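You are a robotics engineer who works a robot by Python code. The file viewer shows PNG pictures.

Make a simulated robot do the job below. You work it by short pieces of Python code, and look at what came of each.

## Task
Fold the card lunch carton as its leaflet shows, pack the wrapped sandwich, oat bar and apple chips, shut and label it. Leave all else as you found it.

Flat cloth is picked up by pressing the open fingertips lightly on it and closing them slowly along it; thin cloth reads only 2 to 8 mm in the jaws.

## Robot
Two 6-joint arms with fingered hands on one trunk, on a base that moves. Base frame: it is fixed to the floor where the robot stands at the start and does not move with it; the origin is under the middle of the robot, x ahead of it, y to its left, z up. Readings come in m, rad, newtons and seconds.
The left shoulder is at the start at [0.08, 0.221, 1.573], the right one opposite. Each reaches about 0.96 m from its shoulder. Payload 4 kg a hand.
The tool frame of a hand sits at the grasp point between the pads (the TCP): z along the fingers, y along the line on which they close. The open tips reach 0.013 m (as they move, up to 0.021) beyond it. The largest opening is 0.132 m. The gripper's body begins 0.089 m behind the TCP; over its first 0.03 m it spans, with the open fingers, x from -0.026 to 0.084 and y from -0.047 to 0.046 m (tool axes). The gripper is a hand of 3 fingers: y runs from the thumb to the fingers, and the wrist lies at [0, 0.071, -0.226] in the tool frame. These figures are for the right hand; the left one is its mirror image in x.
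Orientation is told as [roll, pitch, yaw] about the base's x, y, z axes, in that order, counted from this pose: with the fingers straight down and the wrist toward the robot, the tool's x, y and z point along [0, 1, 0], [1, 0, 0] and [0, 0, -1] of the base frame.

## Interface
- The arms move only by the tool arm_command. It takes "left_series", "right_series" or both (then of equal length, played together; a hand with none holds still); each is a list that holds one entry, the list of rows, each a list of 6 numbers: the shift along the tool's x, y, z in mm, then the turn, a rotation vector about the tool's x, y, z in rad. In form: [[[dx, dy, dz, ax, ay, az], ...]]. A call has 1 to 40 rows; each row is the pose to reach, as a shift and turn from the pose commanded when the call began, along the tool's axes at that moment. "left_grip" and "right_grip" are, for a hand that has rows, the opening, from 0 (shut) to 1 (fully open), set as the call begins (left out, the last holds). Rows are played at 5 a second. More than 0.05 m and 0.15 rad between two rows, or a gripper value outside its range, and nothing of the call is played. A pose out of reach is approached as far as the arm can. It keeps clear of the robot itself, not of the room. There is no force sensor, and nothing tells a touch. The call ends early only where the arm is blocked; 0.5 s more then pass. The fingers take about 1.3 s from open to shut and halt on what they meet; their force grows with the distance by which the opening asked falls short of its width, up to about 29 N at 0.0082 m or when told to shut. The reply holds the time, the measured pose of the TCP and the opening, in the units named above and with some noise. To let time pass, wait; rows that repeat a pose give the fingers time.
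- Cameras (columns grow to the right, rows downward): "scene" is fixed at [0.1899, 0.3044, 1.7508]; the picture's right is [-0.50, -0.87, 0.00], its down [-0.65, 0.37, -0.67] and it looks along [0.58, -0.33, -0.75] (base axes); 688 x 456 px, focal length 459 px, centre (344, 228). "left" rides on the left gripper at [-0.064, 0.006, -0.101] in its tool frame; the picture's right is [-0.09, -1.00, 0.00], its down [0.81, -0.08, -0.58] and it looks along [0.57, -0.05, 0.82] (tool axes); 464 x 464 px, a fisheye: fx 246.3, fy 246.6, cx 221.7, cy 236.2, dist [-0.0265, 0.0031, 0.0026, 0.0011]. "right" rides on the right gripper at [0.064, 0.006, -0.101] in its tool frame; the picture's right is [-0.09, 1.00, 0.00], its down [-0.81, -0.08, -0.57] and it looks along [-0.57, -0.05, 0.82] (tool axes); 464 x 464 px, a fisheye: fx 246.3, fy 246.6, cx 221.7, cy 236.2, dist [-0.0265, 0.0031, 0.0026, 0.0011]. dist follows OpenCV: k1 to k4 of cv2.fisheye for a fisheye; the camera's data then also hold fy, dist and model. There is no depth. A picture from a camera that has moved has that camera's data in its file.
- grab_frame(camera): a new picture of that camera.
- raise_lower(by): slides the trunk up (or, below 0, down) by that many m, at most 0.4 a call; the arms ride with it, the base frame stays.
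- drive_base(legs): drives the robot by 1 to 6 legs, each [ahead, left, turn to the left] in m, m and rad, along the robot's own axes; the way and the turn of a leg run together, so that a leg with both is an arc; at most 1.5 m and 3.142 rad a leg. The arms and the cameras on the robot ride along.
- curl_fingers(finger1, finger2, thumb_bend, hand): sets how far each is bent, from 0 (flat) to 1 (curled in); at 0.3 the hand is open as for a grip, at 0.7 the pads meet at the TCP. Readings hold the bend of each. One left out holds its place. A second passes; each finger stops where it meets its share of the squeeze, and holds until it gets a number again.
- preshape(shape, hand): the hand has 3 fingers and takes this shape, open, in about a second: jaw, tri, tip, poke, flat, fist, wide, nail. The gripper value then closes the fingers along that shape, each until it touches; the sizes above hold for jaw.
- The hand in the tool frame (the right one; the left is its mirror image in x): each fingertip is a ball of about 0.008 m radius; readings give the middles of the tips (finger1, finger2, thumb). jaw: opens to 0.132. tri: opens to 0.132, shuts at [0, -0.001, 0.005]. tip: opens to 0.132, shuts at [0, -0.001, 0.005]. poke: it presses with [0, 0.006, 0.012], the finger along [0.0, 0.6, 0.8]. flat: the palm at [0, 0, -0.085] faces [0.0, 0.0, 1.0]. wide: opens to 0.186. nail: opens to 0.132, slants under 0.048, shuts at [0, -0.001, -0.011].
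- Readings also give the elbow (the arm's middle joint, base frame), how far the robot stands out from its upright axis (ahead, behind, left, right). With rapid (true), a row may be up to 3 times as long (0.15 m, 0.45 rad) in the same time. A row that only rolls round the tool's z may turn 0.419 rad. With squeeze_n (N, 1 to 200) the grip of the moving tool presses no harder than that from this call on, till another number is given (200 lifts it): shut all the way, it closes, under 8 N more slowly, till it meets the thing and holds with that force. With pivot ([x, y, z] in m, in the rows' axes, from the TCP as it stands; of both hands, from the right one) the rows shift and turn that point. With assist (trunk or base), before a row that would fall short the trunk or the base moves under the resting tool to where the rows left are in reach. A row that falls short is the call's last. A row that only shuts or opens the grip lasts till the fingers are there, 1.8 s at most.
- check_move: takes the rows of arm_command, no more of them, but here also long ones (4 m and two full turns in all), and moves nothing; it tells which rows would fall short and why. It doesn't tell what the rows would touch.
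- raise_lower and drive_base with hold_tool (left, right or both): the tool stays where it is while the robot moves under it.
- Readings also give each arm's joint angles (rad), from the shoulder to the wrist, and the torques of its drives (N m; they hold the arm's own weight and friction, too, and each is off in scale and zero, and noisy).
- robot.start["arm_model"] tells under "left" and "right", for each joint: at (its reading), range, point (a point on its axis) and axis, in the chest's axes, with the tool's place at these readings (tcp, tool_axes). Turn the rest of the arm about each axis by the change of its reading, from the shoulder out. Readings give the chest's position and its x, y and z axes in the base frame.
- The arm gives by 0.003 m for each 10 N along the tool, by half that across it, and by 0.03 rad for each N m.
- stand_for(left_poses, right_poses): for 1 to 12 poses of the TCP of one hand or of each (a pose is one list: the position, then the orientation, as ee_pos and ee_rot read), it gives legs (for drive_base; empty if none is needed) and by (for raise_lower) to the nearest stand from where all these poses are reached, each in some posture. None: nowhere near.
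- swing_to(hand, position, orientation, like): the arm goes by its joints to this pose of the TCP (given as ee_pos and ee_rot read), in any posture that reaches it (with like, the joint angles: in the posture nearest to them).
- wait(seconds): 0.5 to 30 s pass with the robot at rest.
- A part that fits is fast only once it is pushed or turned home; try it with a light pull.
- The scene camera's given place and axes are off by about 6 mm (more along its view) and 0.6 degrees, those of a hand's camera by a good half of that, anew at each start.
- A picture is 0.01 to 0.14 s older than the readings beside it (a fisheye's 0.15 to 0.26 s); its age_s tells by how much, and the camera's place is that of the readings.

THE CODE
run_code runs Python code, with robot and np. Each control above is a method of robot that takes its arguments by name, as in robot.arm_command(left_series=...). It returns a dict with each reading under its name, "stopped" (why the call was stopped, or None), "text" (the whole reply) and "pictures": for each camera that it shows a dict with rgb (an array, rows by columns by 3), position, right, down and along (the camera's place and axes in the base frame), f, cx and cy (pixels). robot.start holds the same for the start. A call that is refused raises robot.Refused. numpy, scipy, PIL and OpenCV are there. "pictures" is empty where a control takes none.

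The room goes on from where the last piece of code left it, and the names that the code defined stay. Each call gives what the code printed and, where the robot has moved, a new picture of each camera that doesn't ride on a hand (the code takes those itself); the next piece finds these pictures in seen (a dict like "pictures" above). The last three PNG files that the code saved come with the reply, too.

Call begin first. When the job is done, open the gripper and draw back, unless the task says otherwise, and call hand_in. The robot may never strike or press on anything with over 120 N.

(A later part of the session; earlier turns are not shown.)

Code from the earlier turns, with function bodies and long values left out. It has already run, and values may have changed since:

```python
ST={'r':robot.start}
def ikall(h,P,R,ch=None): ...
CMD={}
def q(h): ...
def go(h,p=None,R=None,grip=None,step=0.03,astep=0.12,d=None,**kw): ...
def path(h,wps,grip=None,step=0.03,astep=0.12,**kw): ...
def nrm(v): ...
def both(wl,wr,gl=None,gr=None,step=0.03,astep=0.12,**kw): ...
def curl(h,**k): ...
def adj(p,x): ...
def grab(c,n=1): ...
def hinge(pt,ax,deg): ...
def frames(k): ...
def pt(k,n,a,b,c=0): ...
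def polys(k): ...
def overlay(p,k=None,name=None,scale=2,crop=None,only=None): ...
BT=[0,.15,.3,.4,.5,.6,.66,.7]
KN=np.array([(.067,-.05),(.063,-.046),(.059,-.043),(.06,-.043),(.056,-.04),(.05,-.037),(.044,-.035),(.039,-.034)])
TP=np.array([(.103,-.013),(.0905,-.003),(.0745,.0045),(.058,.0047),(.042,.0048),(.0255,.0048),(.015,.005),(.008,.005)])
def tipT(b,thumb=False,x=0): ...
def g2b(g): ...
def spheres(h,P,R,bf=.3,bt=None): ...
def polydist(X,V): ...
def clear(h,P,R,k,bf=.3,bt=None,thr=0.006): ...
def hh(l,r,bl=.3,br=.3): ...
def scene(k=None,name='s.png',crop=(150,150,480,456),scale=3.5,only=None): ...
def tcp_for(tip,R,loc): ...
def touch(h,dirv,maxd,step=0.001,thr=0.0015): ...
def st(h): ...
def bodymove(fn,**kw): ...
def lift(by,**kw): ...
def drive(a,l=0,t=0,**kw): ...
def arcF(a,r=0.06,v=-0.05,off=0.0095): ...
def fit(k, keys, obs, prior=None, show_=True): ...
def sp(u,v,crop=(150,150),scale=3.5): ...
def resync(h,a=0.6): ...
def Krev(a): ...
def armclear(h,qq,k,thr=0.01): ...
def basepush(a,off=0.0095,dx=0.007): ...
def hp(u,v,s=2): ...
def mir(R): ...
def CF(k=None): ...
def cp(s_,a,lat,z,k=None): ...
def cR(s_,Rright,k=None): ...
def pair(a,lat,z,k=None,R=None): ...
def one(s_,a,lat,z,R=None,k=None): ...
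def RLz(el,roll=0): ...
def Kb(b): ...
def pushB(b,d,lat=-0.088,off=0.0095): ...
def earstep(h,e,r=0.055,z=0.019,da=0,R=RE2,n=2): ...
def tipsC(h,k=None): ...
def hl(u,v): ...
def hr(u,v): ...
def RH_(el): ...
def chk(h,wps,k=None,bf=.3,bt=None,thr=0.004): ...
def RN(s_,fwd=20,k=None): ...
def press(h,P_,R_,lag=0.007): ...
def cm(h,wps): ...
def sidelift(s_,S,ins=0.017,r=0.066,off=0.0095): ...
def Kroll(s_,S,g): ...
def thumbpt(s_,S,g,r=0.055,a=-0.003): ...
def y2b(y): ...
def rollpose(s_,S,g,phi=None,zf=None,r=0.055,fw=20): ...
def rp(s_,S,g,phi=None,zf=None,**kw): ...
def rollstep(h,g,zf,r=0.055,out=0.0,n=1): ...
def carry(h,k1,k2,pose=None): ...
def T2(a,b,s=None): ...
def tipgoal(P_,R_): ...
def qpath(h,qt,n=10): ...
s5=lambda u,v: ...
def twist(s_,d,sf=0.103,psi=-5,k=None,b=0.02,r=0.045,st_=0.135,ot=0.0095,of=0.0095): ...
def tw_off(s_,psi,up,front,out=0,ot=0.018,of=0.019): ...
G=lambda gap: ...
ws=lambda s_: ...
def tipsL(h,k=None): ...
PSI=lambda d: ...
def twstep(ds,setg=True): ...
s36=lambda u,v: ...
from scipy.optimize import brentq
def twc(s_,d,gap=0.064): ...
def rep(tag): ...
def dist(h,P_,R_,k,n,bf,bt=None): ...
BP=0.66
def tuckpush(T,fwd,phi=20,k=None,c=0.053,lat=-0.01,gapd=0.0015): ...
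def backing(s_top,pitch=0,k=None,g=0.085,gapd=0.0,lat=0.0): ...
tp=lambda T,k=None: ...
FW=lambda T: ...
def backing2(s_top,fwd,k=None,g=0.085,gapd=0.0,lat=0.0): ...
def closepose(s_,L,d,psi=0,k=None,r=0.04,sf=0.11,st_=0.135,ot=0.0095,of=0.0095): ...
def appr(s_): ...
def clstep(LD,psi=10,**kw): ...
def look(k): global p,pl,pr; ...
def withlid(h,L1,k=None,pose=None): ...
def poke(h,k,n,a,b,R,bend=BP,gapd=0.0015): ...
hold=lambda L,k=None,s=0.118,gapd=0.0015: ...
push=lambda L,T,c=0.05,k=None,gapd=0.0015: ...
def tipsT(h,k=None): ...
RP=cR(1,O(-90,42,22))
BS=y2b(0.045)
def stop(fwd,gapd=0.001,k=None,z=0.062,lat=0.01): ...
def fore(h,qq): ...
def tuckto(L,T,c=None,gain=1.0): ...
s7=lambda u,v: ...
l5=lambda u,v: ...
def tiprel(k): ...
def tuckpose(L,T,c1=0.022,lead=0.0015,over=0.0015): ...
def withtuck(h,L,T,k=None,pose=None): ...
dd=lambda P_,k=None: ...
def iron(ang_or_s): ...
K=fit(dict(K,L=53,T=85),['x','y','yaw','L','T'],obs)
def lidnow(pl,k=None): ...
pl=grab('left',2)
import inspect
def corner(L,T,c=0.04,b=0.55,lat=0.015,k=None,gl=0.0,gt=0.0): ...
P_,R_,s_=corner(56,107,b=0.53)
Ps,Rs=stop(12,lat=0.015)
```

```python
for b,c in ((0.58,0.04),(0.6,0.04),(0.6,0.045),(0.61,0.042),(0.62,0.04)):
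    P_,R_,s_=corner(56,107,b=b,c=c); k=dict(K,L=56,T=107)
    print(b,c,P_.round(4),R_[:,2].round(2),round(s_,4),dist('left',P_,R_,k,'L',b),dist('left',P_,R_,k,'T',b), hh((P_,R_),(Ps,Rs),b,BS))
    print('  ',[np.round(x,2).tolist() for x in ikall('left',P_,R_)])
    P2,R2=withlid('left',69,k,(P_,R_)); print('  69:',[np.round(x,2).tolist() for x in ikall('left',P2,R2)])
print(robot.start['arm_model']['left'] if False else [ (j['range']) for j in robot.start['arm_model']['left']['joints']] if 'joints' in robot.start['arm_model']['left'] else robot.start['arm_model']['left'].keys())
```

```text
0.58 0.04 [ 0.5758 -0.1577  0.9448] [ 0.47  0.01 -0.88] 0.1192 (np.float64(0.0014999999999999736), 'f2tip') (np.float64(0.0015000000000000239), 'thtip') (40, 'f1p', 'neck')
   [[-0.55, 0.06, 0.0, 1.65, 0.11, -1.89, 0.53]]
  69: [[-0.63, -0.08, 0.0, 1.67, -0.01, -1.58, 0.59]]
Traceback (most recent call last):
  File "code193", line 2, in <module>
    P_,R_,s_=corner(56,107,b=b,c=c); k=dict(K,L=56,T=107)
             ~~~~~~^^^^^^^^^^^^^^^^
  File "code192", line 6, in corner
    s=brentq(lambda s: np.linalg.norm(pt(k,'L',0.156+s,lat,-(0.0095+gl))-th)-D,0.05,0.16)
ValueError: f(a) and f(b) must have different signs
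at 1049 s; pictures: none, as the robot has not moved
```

```python
def corner(L,T,c=0.04,s=0.125,lat=0.015,k=None,gl=0.0,gt=0.0):
    k=dict(k or K,L=L,T=T)
    th=pt(k,'T',0.3055+c,lat,-(0.0095+gt)); fi=pt(k,'L',0.156+s,lat,-(0.0095+gl))
    D=np.linalg.norm(fi-th); b=brentq(lambda b:2*tipT(b)[1]-D,0.3,0.7)
    y=nrm(fi-th); x=CF(k)[1][:,1]; z=np.cross(x,y)
    R=np.c_[x,y,z]; return tcp_for((th+fi)/2,R,np.array([0,0,tipT(b)[2]])),R,b
for c,s in ((0.04,0.125),(0.042,0.128),(0.045,0.125)):
    P_,R_,b=corner(56,108,c=c,s=s); k=dict(K,L=56,T=108)
    print(c,s,round(b,3),P_.round(4),R_[:,2].round(2),dist('left',P_,R_,k,'L',b),dist('left',P_,R_,k,'T',b), hh((P_,R_),(Ps,Rs),b,BS))
    print('  ',[np.round(x,2).tolist() for x in ikall('left',P_,R_)])
PC,RC,BC=corner(54,108,c=0.042,s=0.126)
Pl=CMD['left'][0]
wl=[(Pl+[-0.03,0,0.03],CMD['left'][1]),(np.array([0.47,-0.14,0.99]),RP),(np.array([0.48,-0.14,1.0]),RC)]
chk('left',wl,K,0.66,thr=0.02)
Pr=CMD['right'][0]
wr=[(Pr+[0.02,0,0.03],CMD['right'][1]),(Ps+[0.02,0,0.09],Rs),(Ps+[0.012,0,0],Rs)]
chk('right',wr,K,BS,thr=0.02)
```

```text
0.04 0.125 0.589 [ 0.5733 -0.1577  0.9459] [ 0.56  0.02 -0.83] (np.float64(0.00150000000000001), 'f2tip') (np.float64(0.00149999999999997), 'thtip') (49, 'f1p', 'neck')
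   [[-0.58, 0.0, 0.0, 1.7, 0.05, -1.79, 0.55]]
0.042 0.128 0.587 [ 0.5715 -0.1578  0.9455] [ 0.62  0.02 -0.78] (np.float64(0.0014999999999999927), 'f1tip') (np.float64(0.0014999999999999927), 'thtip') (55, 'f1d', 'neck')
   [[-0.61, -0.04, 0.0, 1.73, 0.02, -1.72, 0.57]]
0.045 0.125 0.577 [ 0.5725 -0.1578  0.9433] [ 0.61  0.02 -0.8 ] (np.float64(0.0014999999999999545), 'f2tip') (np.float64(0.0015000000000000725), 'thtip') (53, 'f1p', 'neck')
   [[-0.6, -0.03, 0.0, 1.72, 0.03, -1.73, 0.56]]
left ik 0.0002 [-0.68 -0.22  0.    2.08  0.06 -1.94  0.67] min q2 -0.61 {'T': ('f2tip', 20)}
right ik 0.0001 [-0.3   0.5   0.    0.77  0.73 -1.05  1.4 ] min q2 0.24 {'B': ('thd', 14), 'L': ('thd', 14)}
at 1049 s; pictures: none, as the robot has not moved
```

```python
path('right',wr,quiet=True); st('right')
path('left',wl,quiet=True); st('left')
curl('left',finger1=BC,finger2=BC,thumb_bend=BC)
print(np.round(ST['r']['left_fingertips'],4).tolist(), tipT(BC))
look(K)
```

```text
right lag [0.6 1.1 0.8] tips [[0.7505, -0.1952, 0.8657], [0.7276, -0.1997, 0.8613], [0.7251, -0.1127, 0.8619]] tau [-1.82 16.27 -4.1   7.43  0.4   0.26 -0.24]
left lag [-0.2  0.6 -1.2] tips [[0.4953, -0.152, 1.005], [0.4956, -0.128, 1.0053], [0.47, -0.1409, 0.9885]] tau [-0.42  3.72  0.08  6.07  0.03  0.27  0.1 ]
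[[-0.0123, 0.0282, 0.0048], [0.012, 0.0278, 0.0047], [0.0002, -0.0287, 0.0038]] [0.     0.028  0.0048]
at 1058 s; pictures: scene, l.png, r.png, s.png
```

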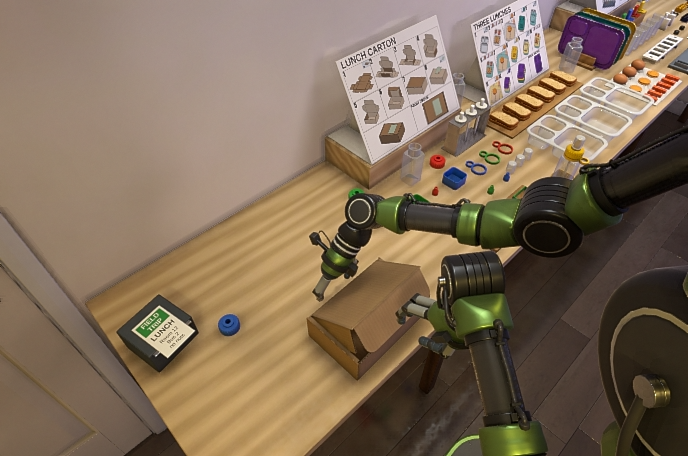

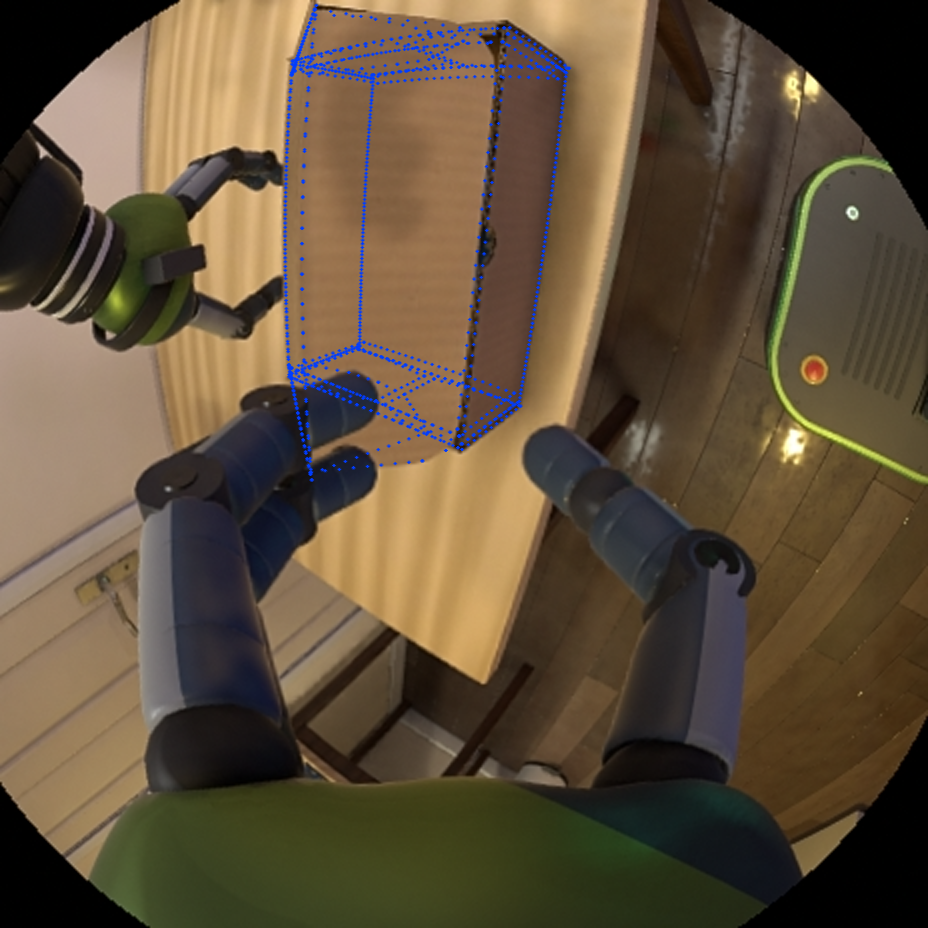

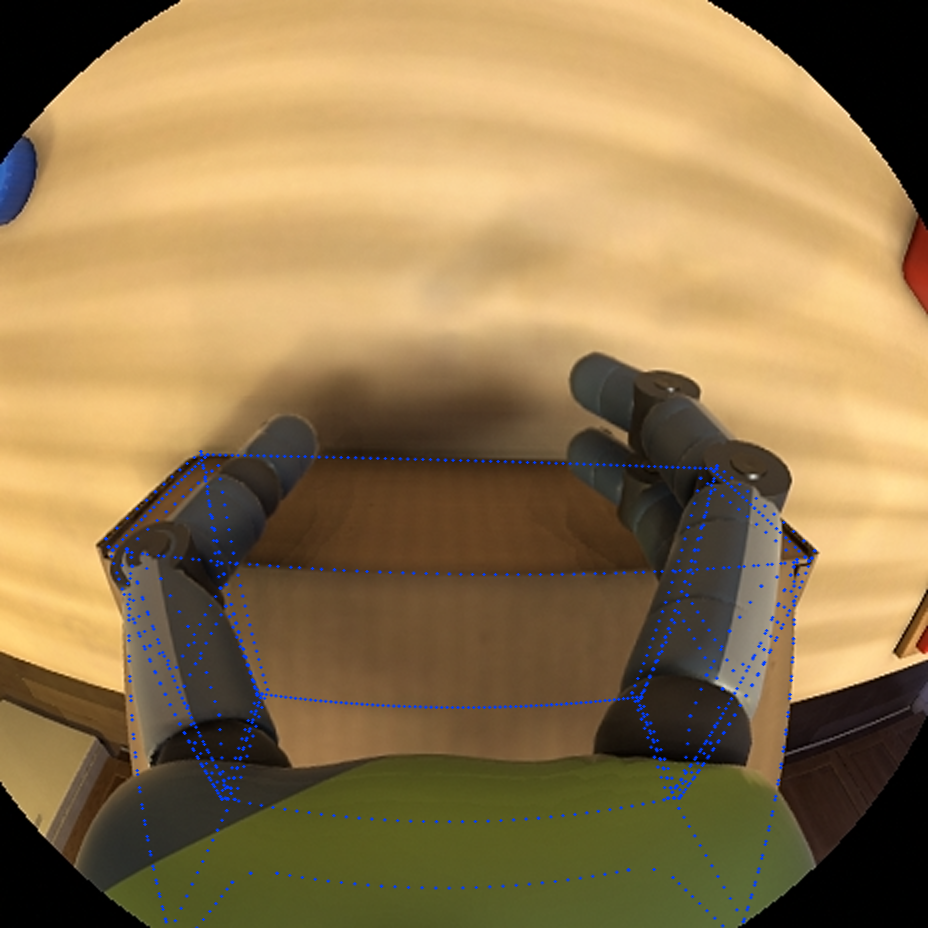

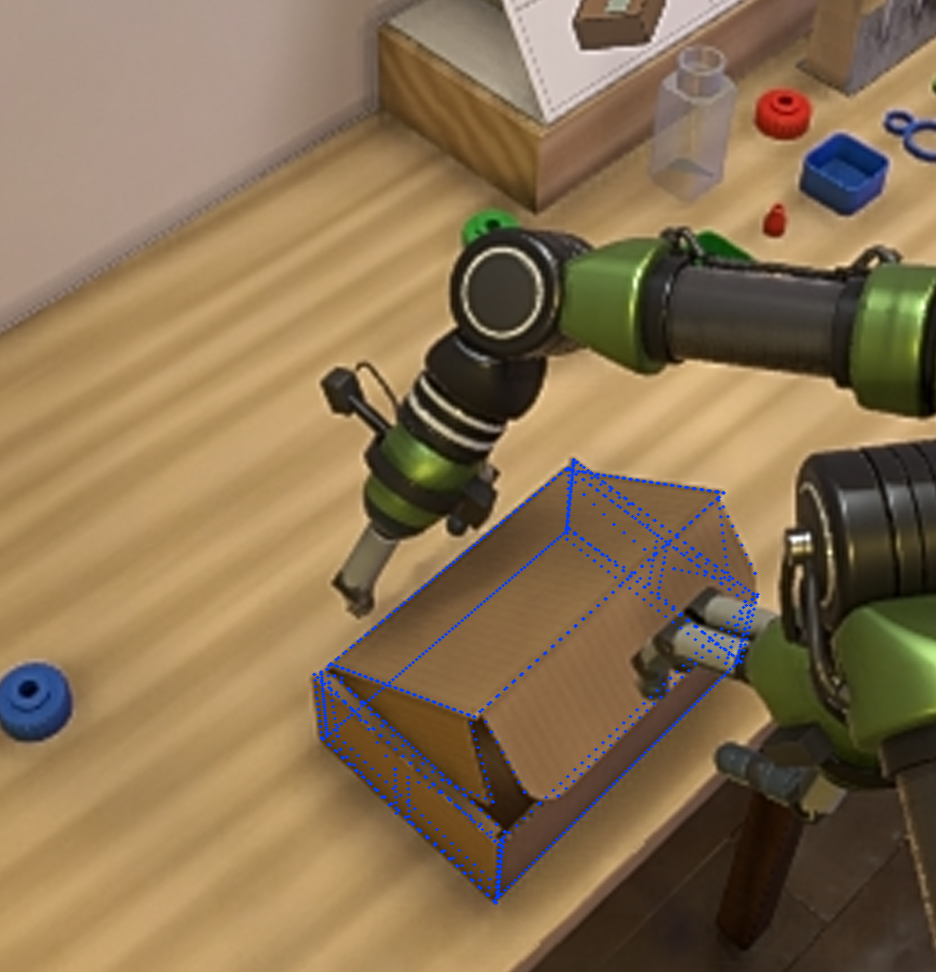

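```python
go('right',Ps,Rs,step=0.006,quiet=True); st('right')
fL=frames(dict(K,L=54))['L']; eL=fL[:3,0]; nL=-fL[:3,2]
P0_=PC+0.019*eL+0.002*nL
print(dist('left',P0_,RC,K,'L',BC),dist('left',P0_,RC,K,'T',BC))
wl=[(P0_-0.045*RC[:,2],RC),(P0_,RC)]
chk('left',wl,K,BC)
path('left',wl[:1],quiet=True); path('left',wl[1:],step=0.01,quiet=True); st('left')
print(tipsL('left'),tipsT('left')); look(K)
```

```text
right lag [ 0.6  0.9 -0.7] tips [[0.7385, -0.1951, 0.8672], [0.7156, -0.1995, 0.8627], [0.7131, -0.1125, 0.8635]] tau [-2.   15.43 -4.1   7.51  0.25  0.05 -0.15]
(np.float64(0.0023415846773311797), 'f2tip') (np.float64(0.003243709099091172), 'f2tip')
left ik 0.0 [-0.6  -0.03  0.    1.79  0.05 -1.84  0.58] min q2 -0.19 {'L': ('f2tip', 2), 'T': ('f2tip', 3)}
left lag [ 0.5 -0.6 -2.1] tips [[0.5863, -0.1692, 0.976], [0.5852, -0.1449, 0.9759], [0.5384, -0.1579, 0.9448]] tau [ 0.6   6.87 -0.36  5.67  0.07  0.33  0.05]
[[0.1466, 0.0032, -0.0119], [0.1468, 0.0275, -0.0117], [0.167, 0.016, 0.0411]] [[-0.012, 0.0032, 0.0023], [-0.0118, 0.0275, 0.0022], [0.0419, 0.016, -0.0155]]
at 1061 s; pictures: scene, l.png, r.png, s.png
```

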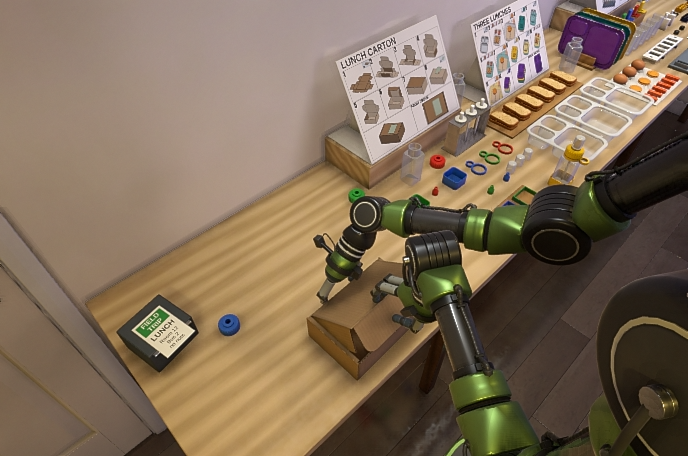

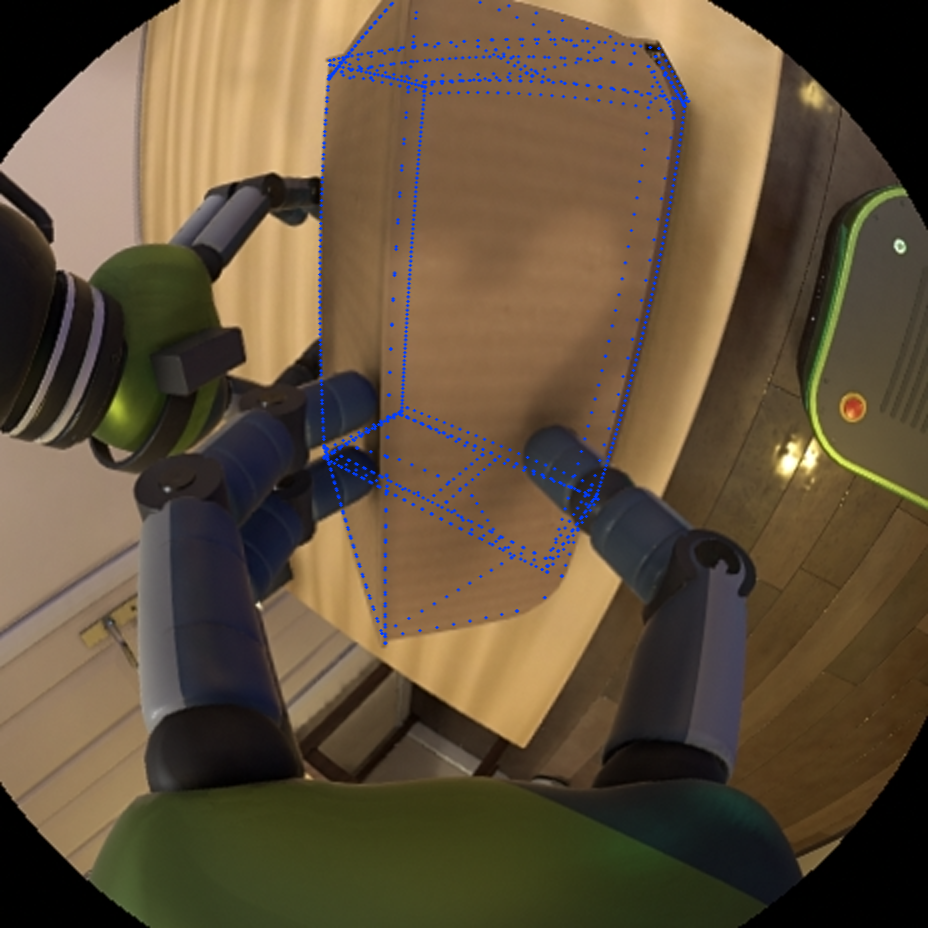

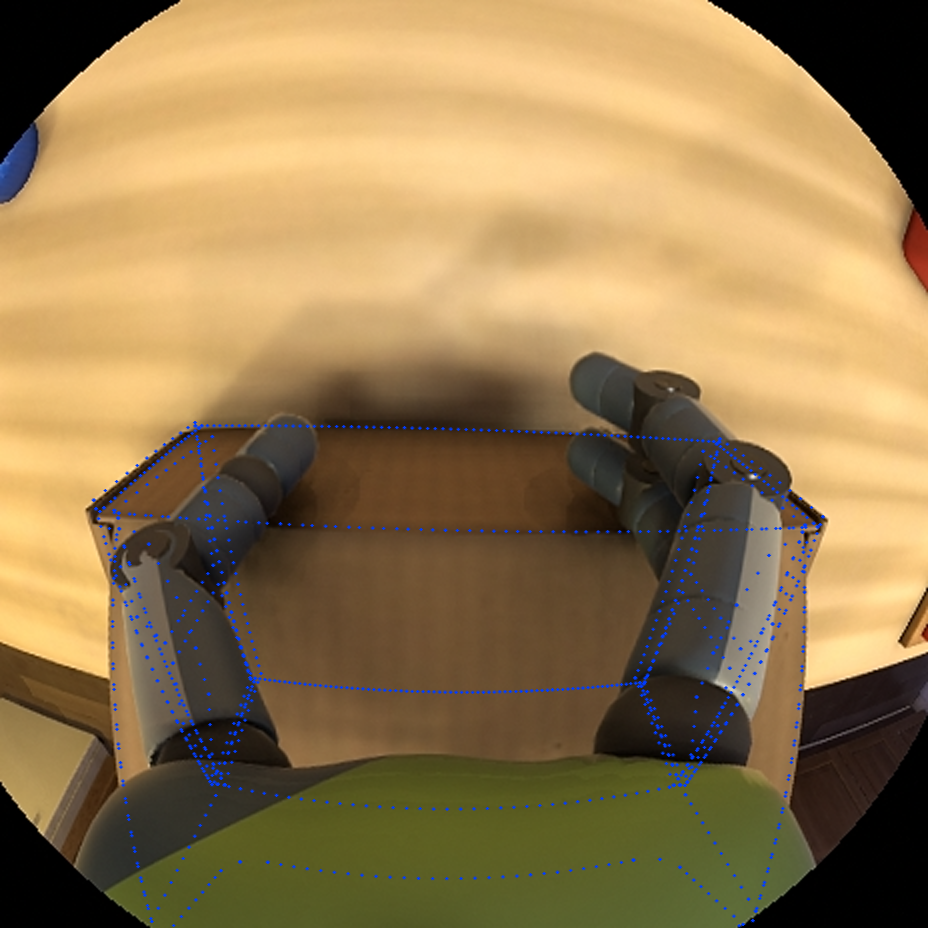

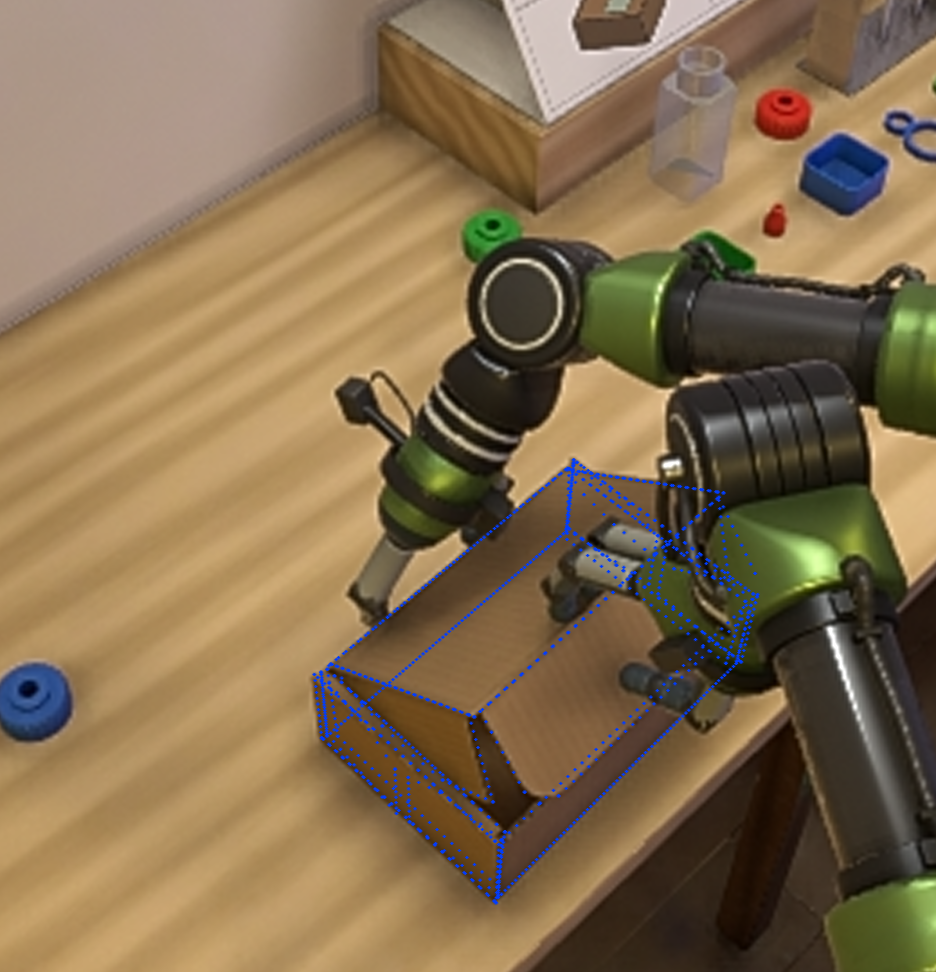

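```python
go('left',PC+[0,0,-0.001],RC,step=0.004,quiet=True); st('left'); st('right')
k=dict(K,L=54,T=106); print(tipsL('left',k),tipsT('left',k)); look(k); print(tiprel(k))
```

```text
left lag [ 0.4 -0.  -1.7] tips [[0.6009, -0.1694, 0.9617], [0.5997, -0.145, 0.9619], [0.5536, -0.1582, 0.9296]] tau [ 0.74  7.92 -0.36  6.28 -0.09  0.65 -0.02]
right lag [ 1.1  0.8 -1.1] tips [[0.738, -0.195, 0.8676], [0.7151, -0.1994, 0.8631], [0.7126, -0.1124, 0.8639]] tau [-1.69 15.87 -4.25  7.3   0.35  0.14 -0.2 ]
[[0.1263, 0.0025, -0.0098], [0.1268, 0.0269, -0.0097], [0.1462, 0.0152, 0.0434]] [[-0.0031, 0.0025, 0.025], [-0.0031, 0.0269, 0.0245], [0.0426, 0.0152, -0.0088]]
tip inside wall by 5.6 mm, above wall top by 19.6 mm
at 1063 s; pictures: scene, l.png, r.png, s.png
```

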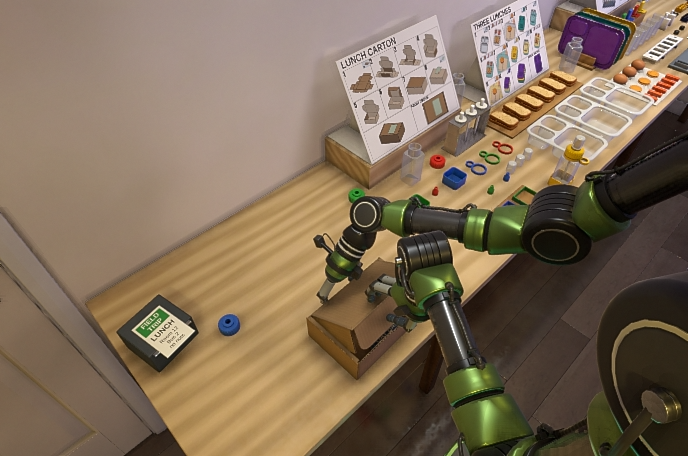

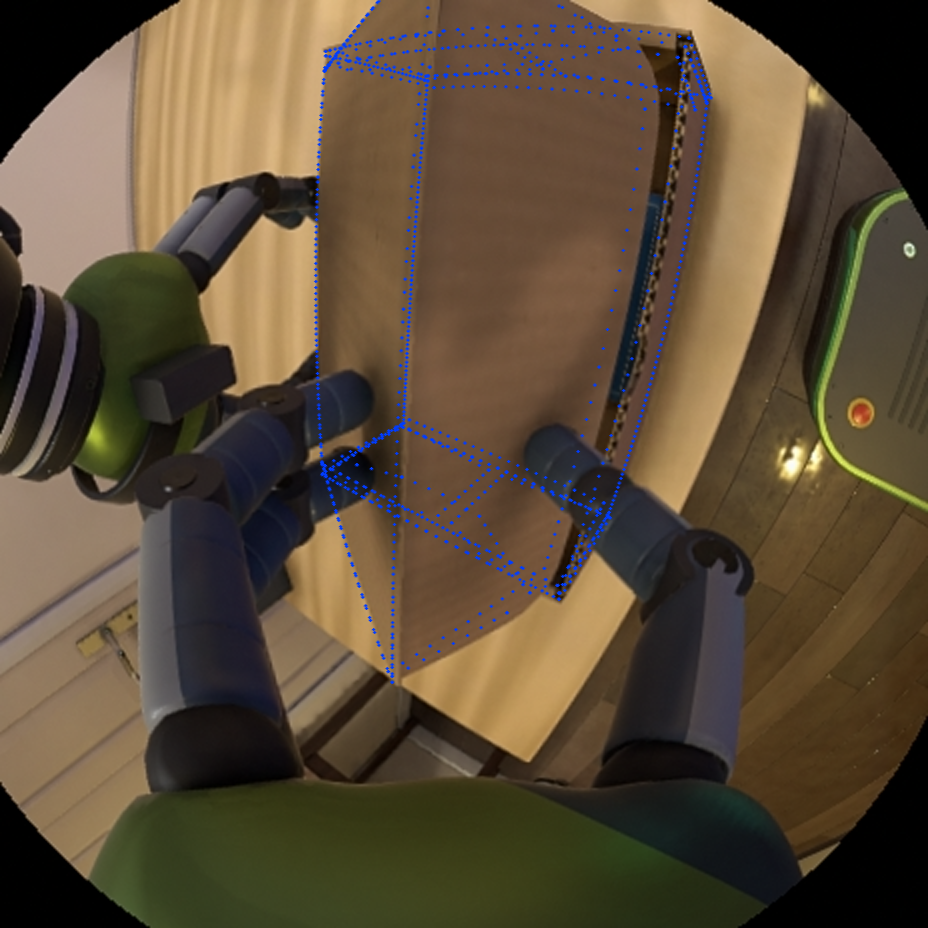

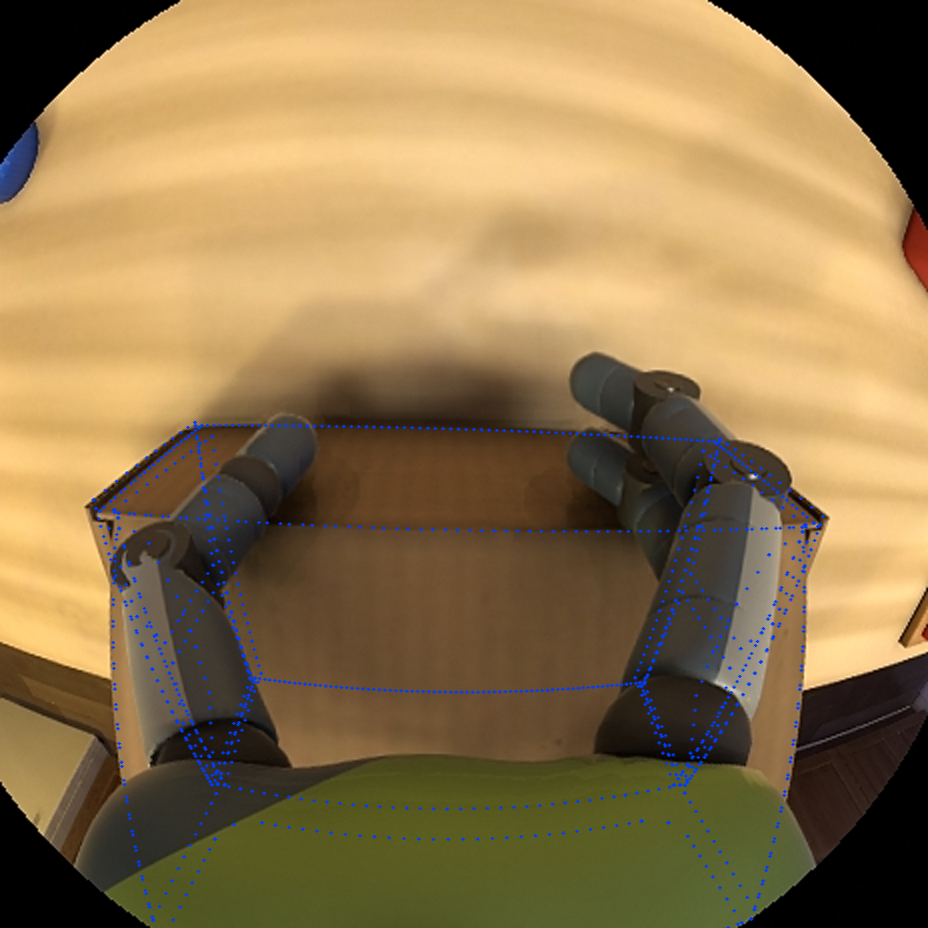

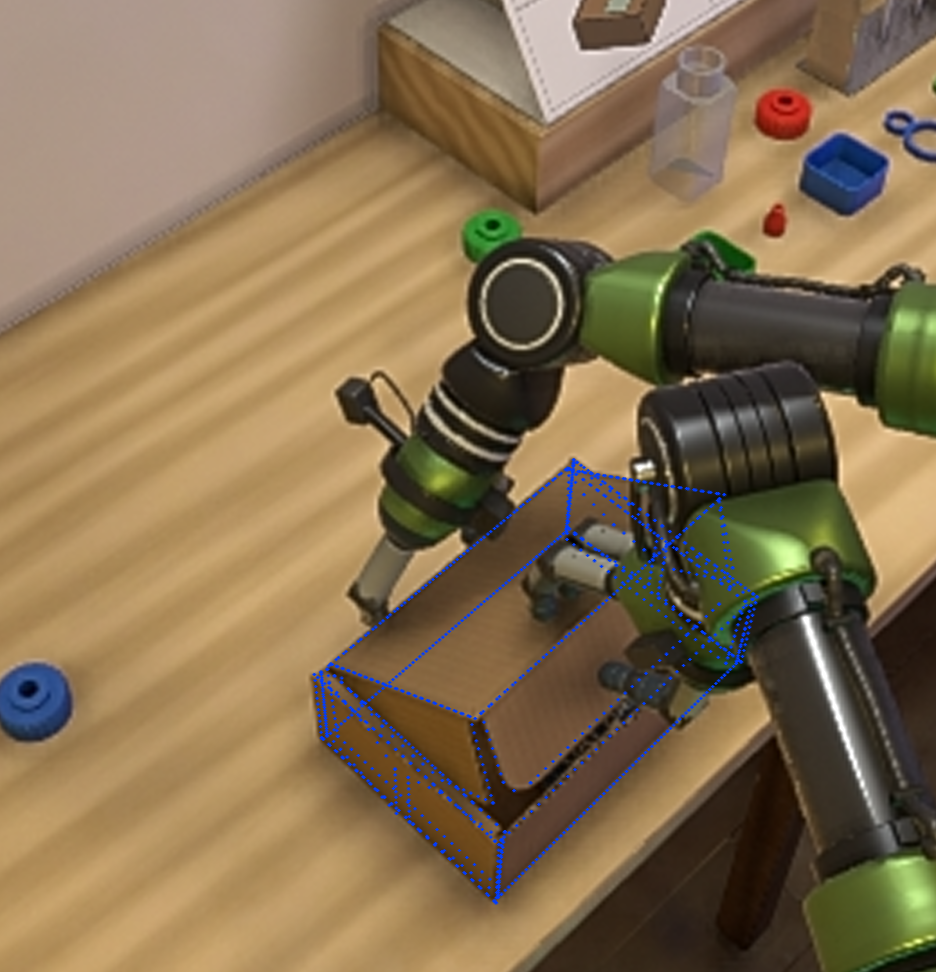

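```python
tipE=((0.3785,-0.09),(0.3785,0.09)); foldE=((0.3055,-0.1),(0.3055,0.1))
obs=[(pl,'T',tipE,hp(658,130)),(pl,'T',tipE,hp(647,210)),(pl,'T',tipE,hp(621,350)),(pl,'T',tipE,hp(563,530)),
     (pl,'L',foldE,hp(440,20)),(pl,'L',foldE,hp(418,300)),(pl,'L',foldE,hp(403,600))]
k=fit(k,['L','T'],obs); print(tiprel(k),tipsT('left',k),tipsL('left',k))
overlay(pl,None,'l.png',2)
```

```text
{'L': 55.1033, 'T': 102.5834} res [ 0.1 -0.4 -1.6  2.3  0.7 -0.3 -0.6]
tip inside wall by 1.2 mm, above wall top by 18.2 mm [[-0.0069, 0.0025, 0.0255], [-0.0069, 0.0269, 0.025], [0.0401, 0.0152, -0.0064]] [[0.1261, 0.0025, -0.0123], [0.1266, 0.0269, -0.0122], [0.147, 0.0152, 0.0406]]
at 1063 s; pictures: l.png
```

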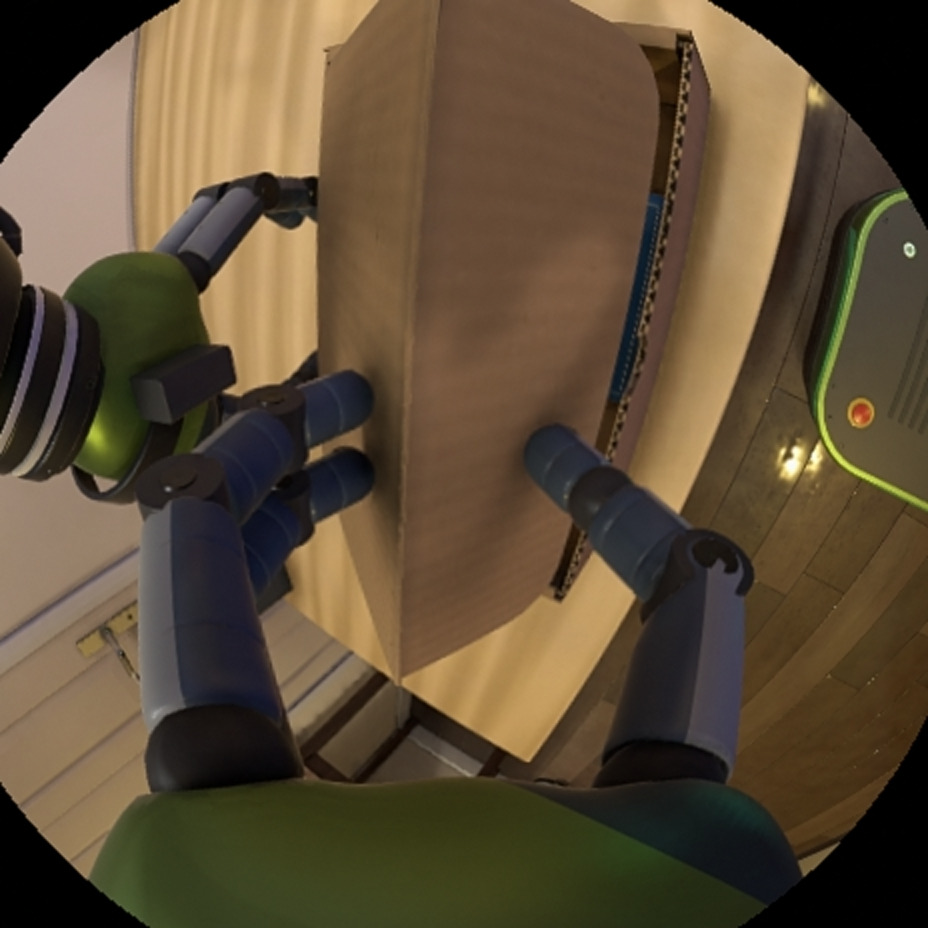

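```python
nT=frames(k)['T'][:3,2]
go('left',d=0.0035*nT,step=0.003,quiet=True)
k0=dict(K,L=54.3)
path('left',[withlid('left',L,k0) for L in (56,57.5,59)],step=0.004,quiet=True); st('left'); st('right')
k=dict(K,L=59.5,T=107); print(tipsL('left',k),tipsT('left',k)); look(k); print(tiprel(k))
```

```text
left lag [ 0.5 -0.6 -3.3] tips [[0.5967, -0.1691, 0.9537], [0.597, -0.1436, 0.9536], [0.5521, -0.1581, 0.9158]] tau [ 0.43  6.55 -0.02  6.58 -0.05  0.81  0.05]
right lag [ 0.8  0.9 -1.1] tips [[0.7382, -0.1951, 0.8676], [0.7153, -0.1995, 0.8631], [0.713, -0.1124, 0.8639]] tau [-1.98 15.22 -4.04  6.55  0.43 -0.28 -0.15]
[[0.1245, 0.0029, -0.0128], [0.1234, 0.0284, -0.0133], [0.1441, 0.0154, 0.0419]] [[-0.005, 0.0029, 0.0277], [-0.0051, 0.0284, 0.0288], [0.0417, 0.0154, -0.0071]]
tip inside wall by 5.9 mm, above wall top by 5.2 mm
at 1065 s; pictures: scene, l.png, r.png, s.png
```

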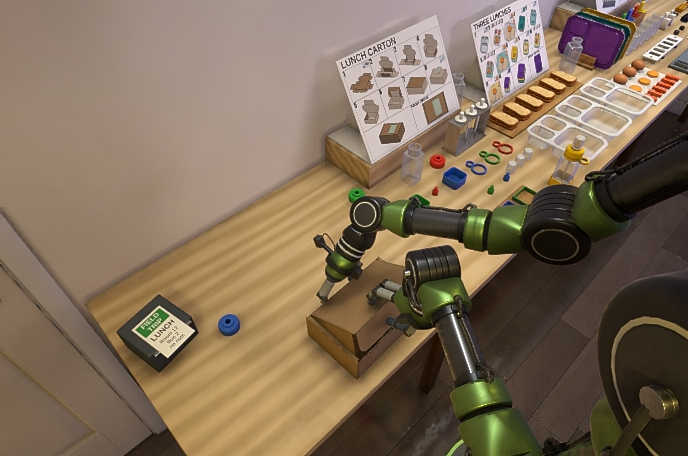

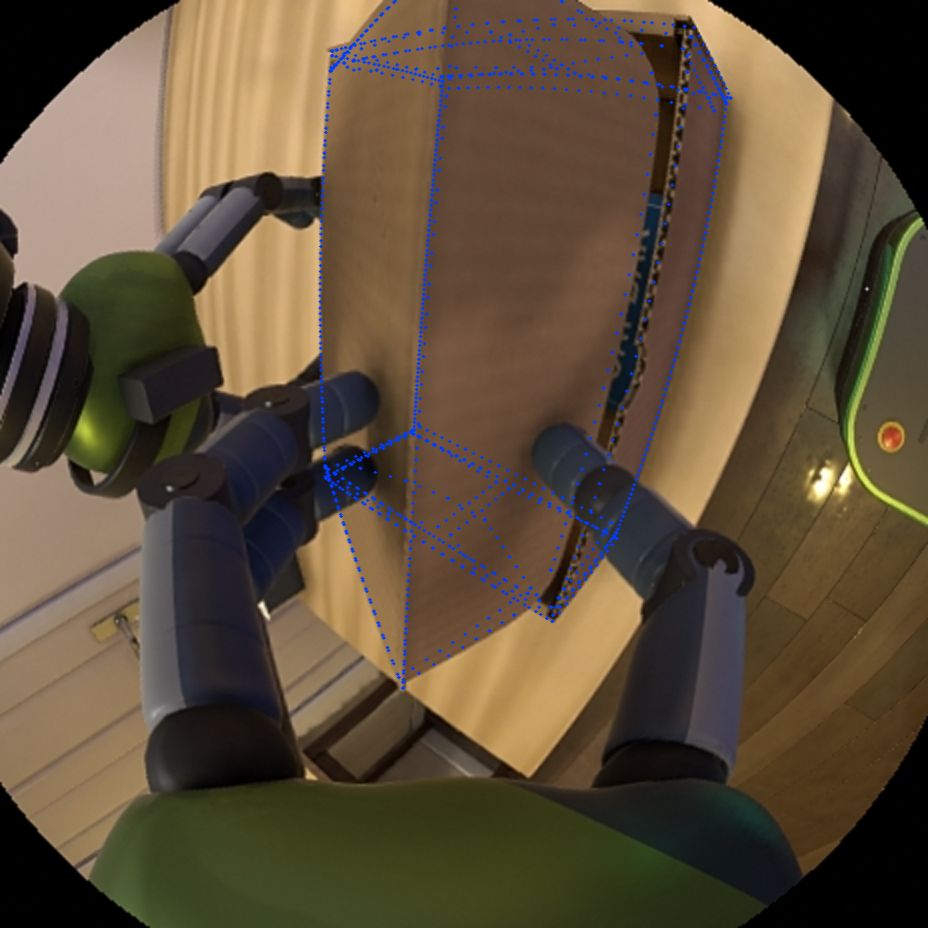

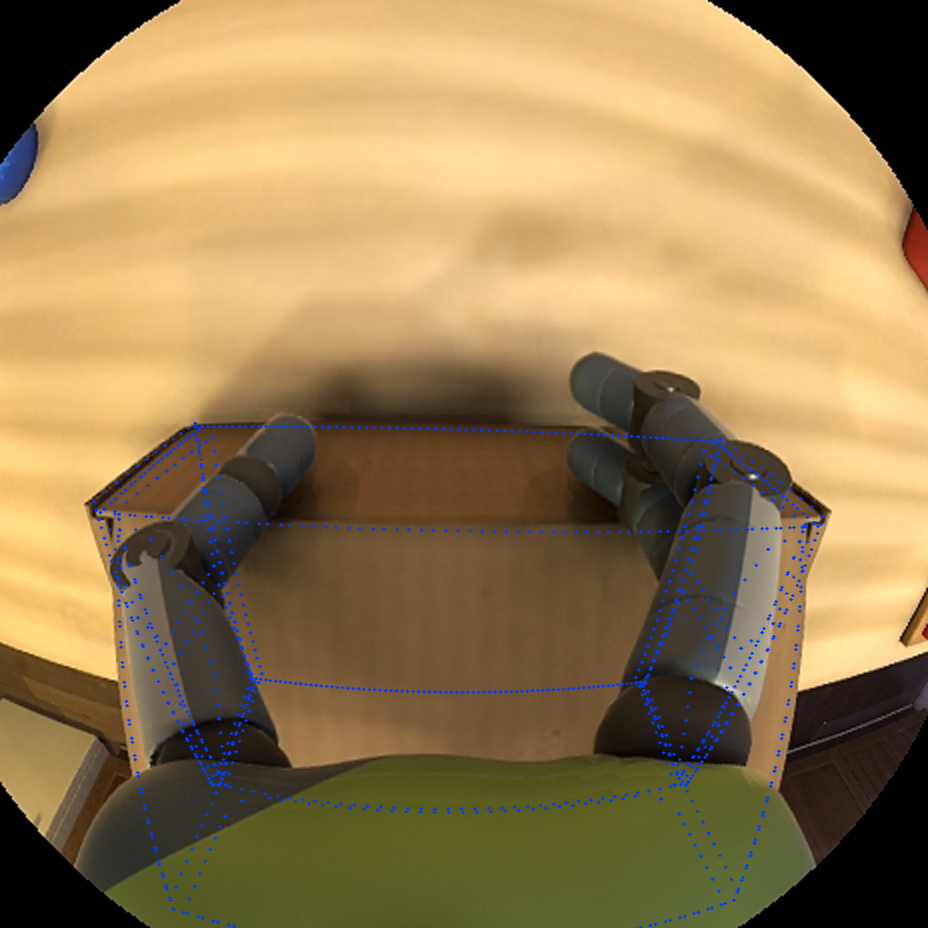

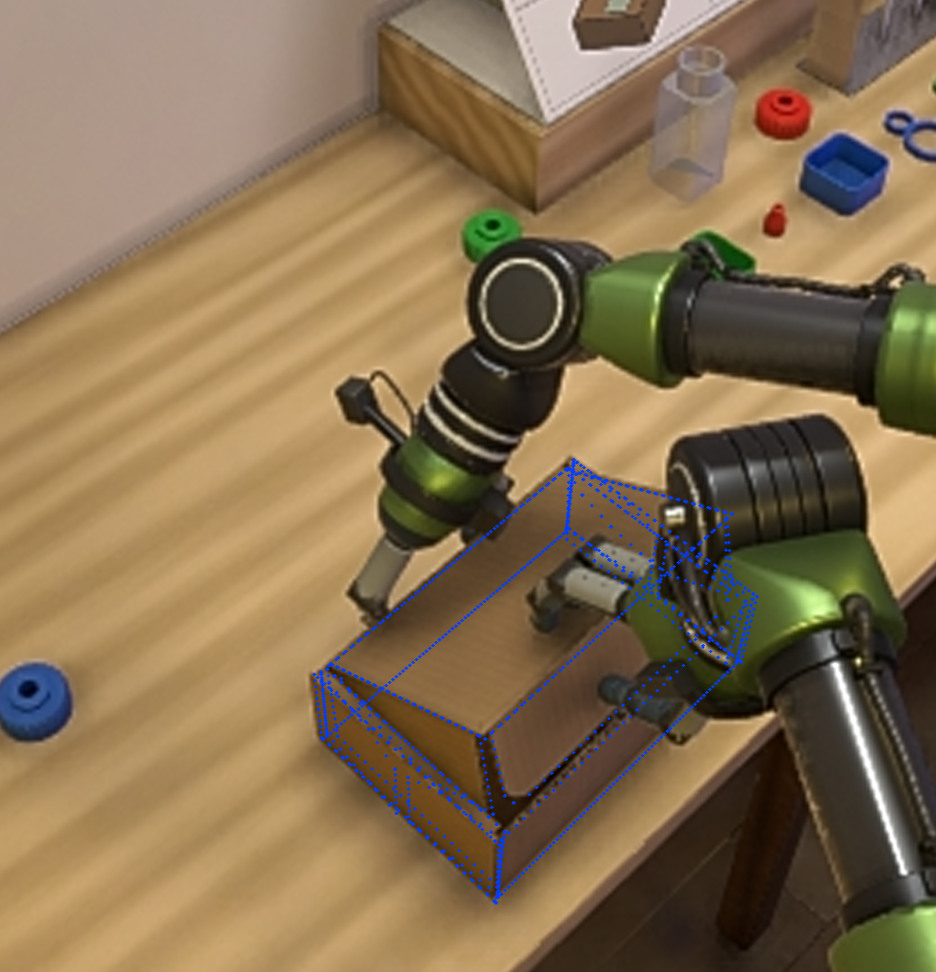

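```python
K['x']+=0.0012
k0=dict(K,L=59)
path('left',[withlid('left',L,k0) for L in (61,63,65,67)],step=0.004,quiet=True); st('left'); st('right')
k=dict(K,L=67.3,T=107); print(tipsL('left',k),tipsT('left',k)); look(k); print(tiprel(k))
```

```text
left lag [ 0.1  0.3 -1.3] tips [[0.5884, -0.1702, 0.9367], [0.5889, -0.1451, 0.9377], [0.5492, -0.1587, 0.8933]] tau [-0.17  4.98 -0.24  5.87 -0.24  0.52  0.13]
right lag [ 0.7  0.9 -1.1] tips [[0.7383, -0.1951, 0.8676], [0.7154, -0.1995, 0.8631], [0.7131, -0.1125, 0.8639]] tau [-2.01 14.51 -3.8   6.89  0.37 -0.19 -0.16]
[[0.1241, 0.0021, -0.0103], [0.1232, 0.0272, -0.0117], [0.144, 0.0148, 0.0445]] [[-0.0025, 0.0021, 0.0273], [-0.0035, 0.0272, 0.0285], [0.0441, 0.0148, -0.0078]]
tip inside wall by 6.9 mm, above wall top by -14.6 mm
at 1067 s; pictures: scene, l.png, r.png, s.png
```

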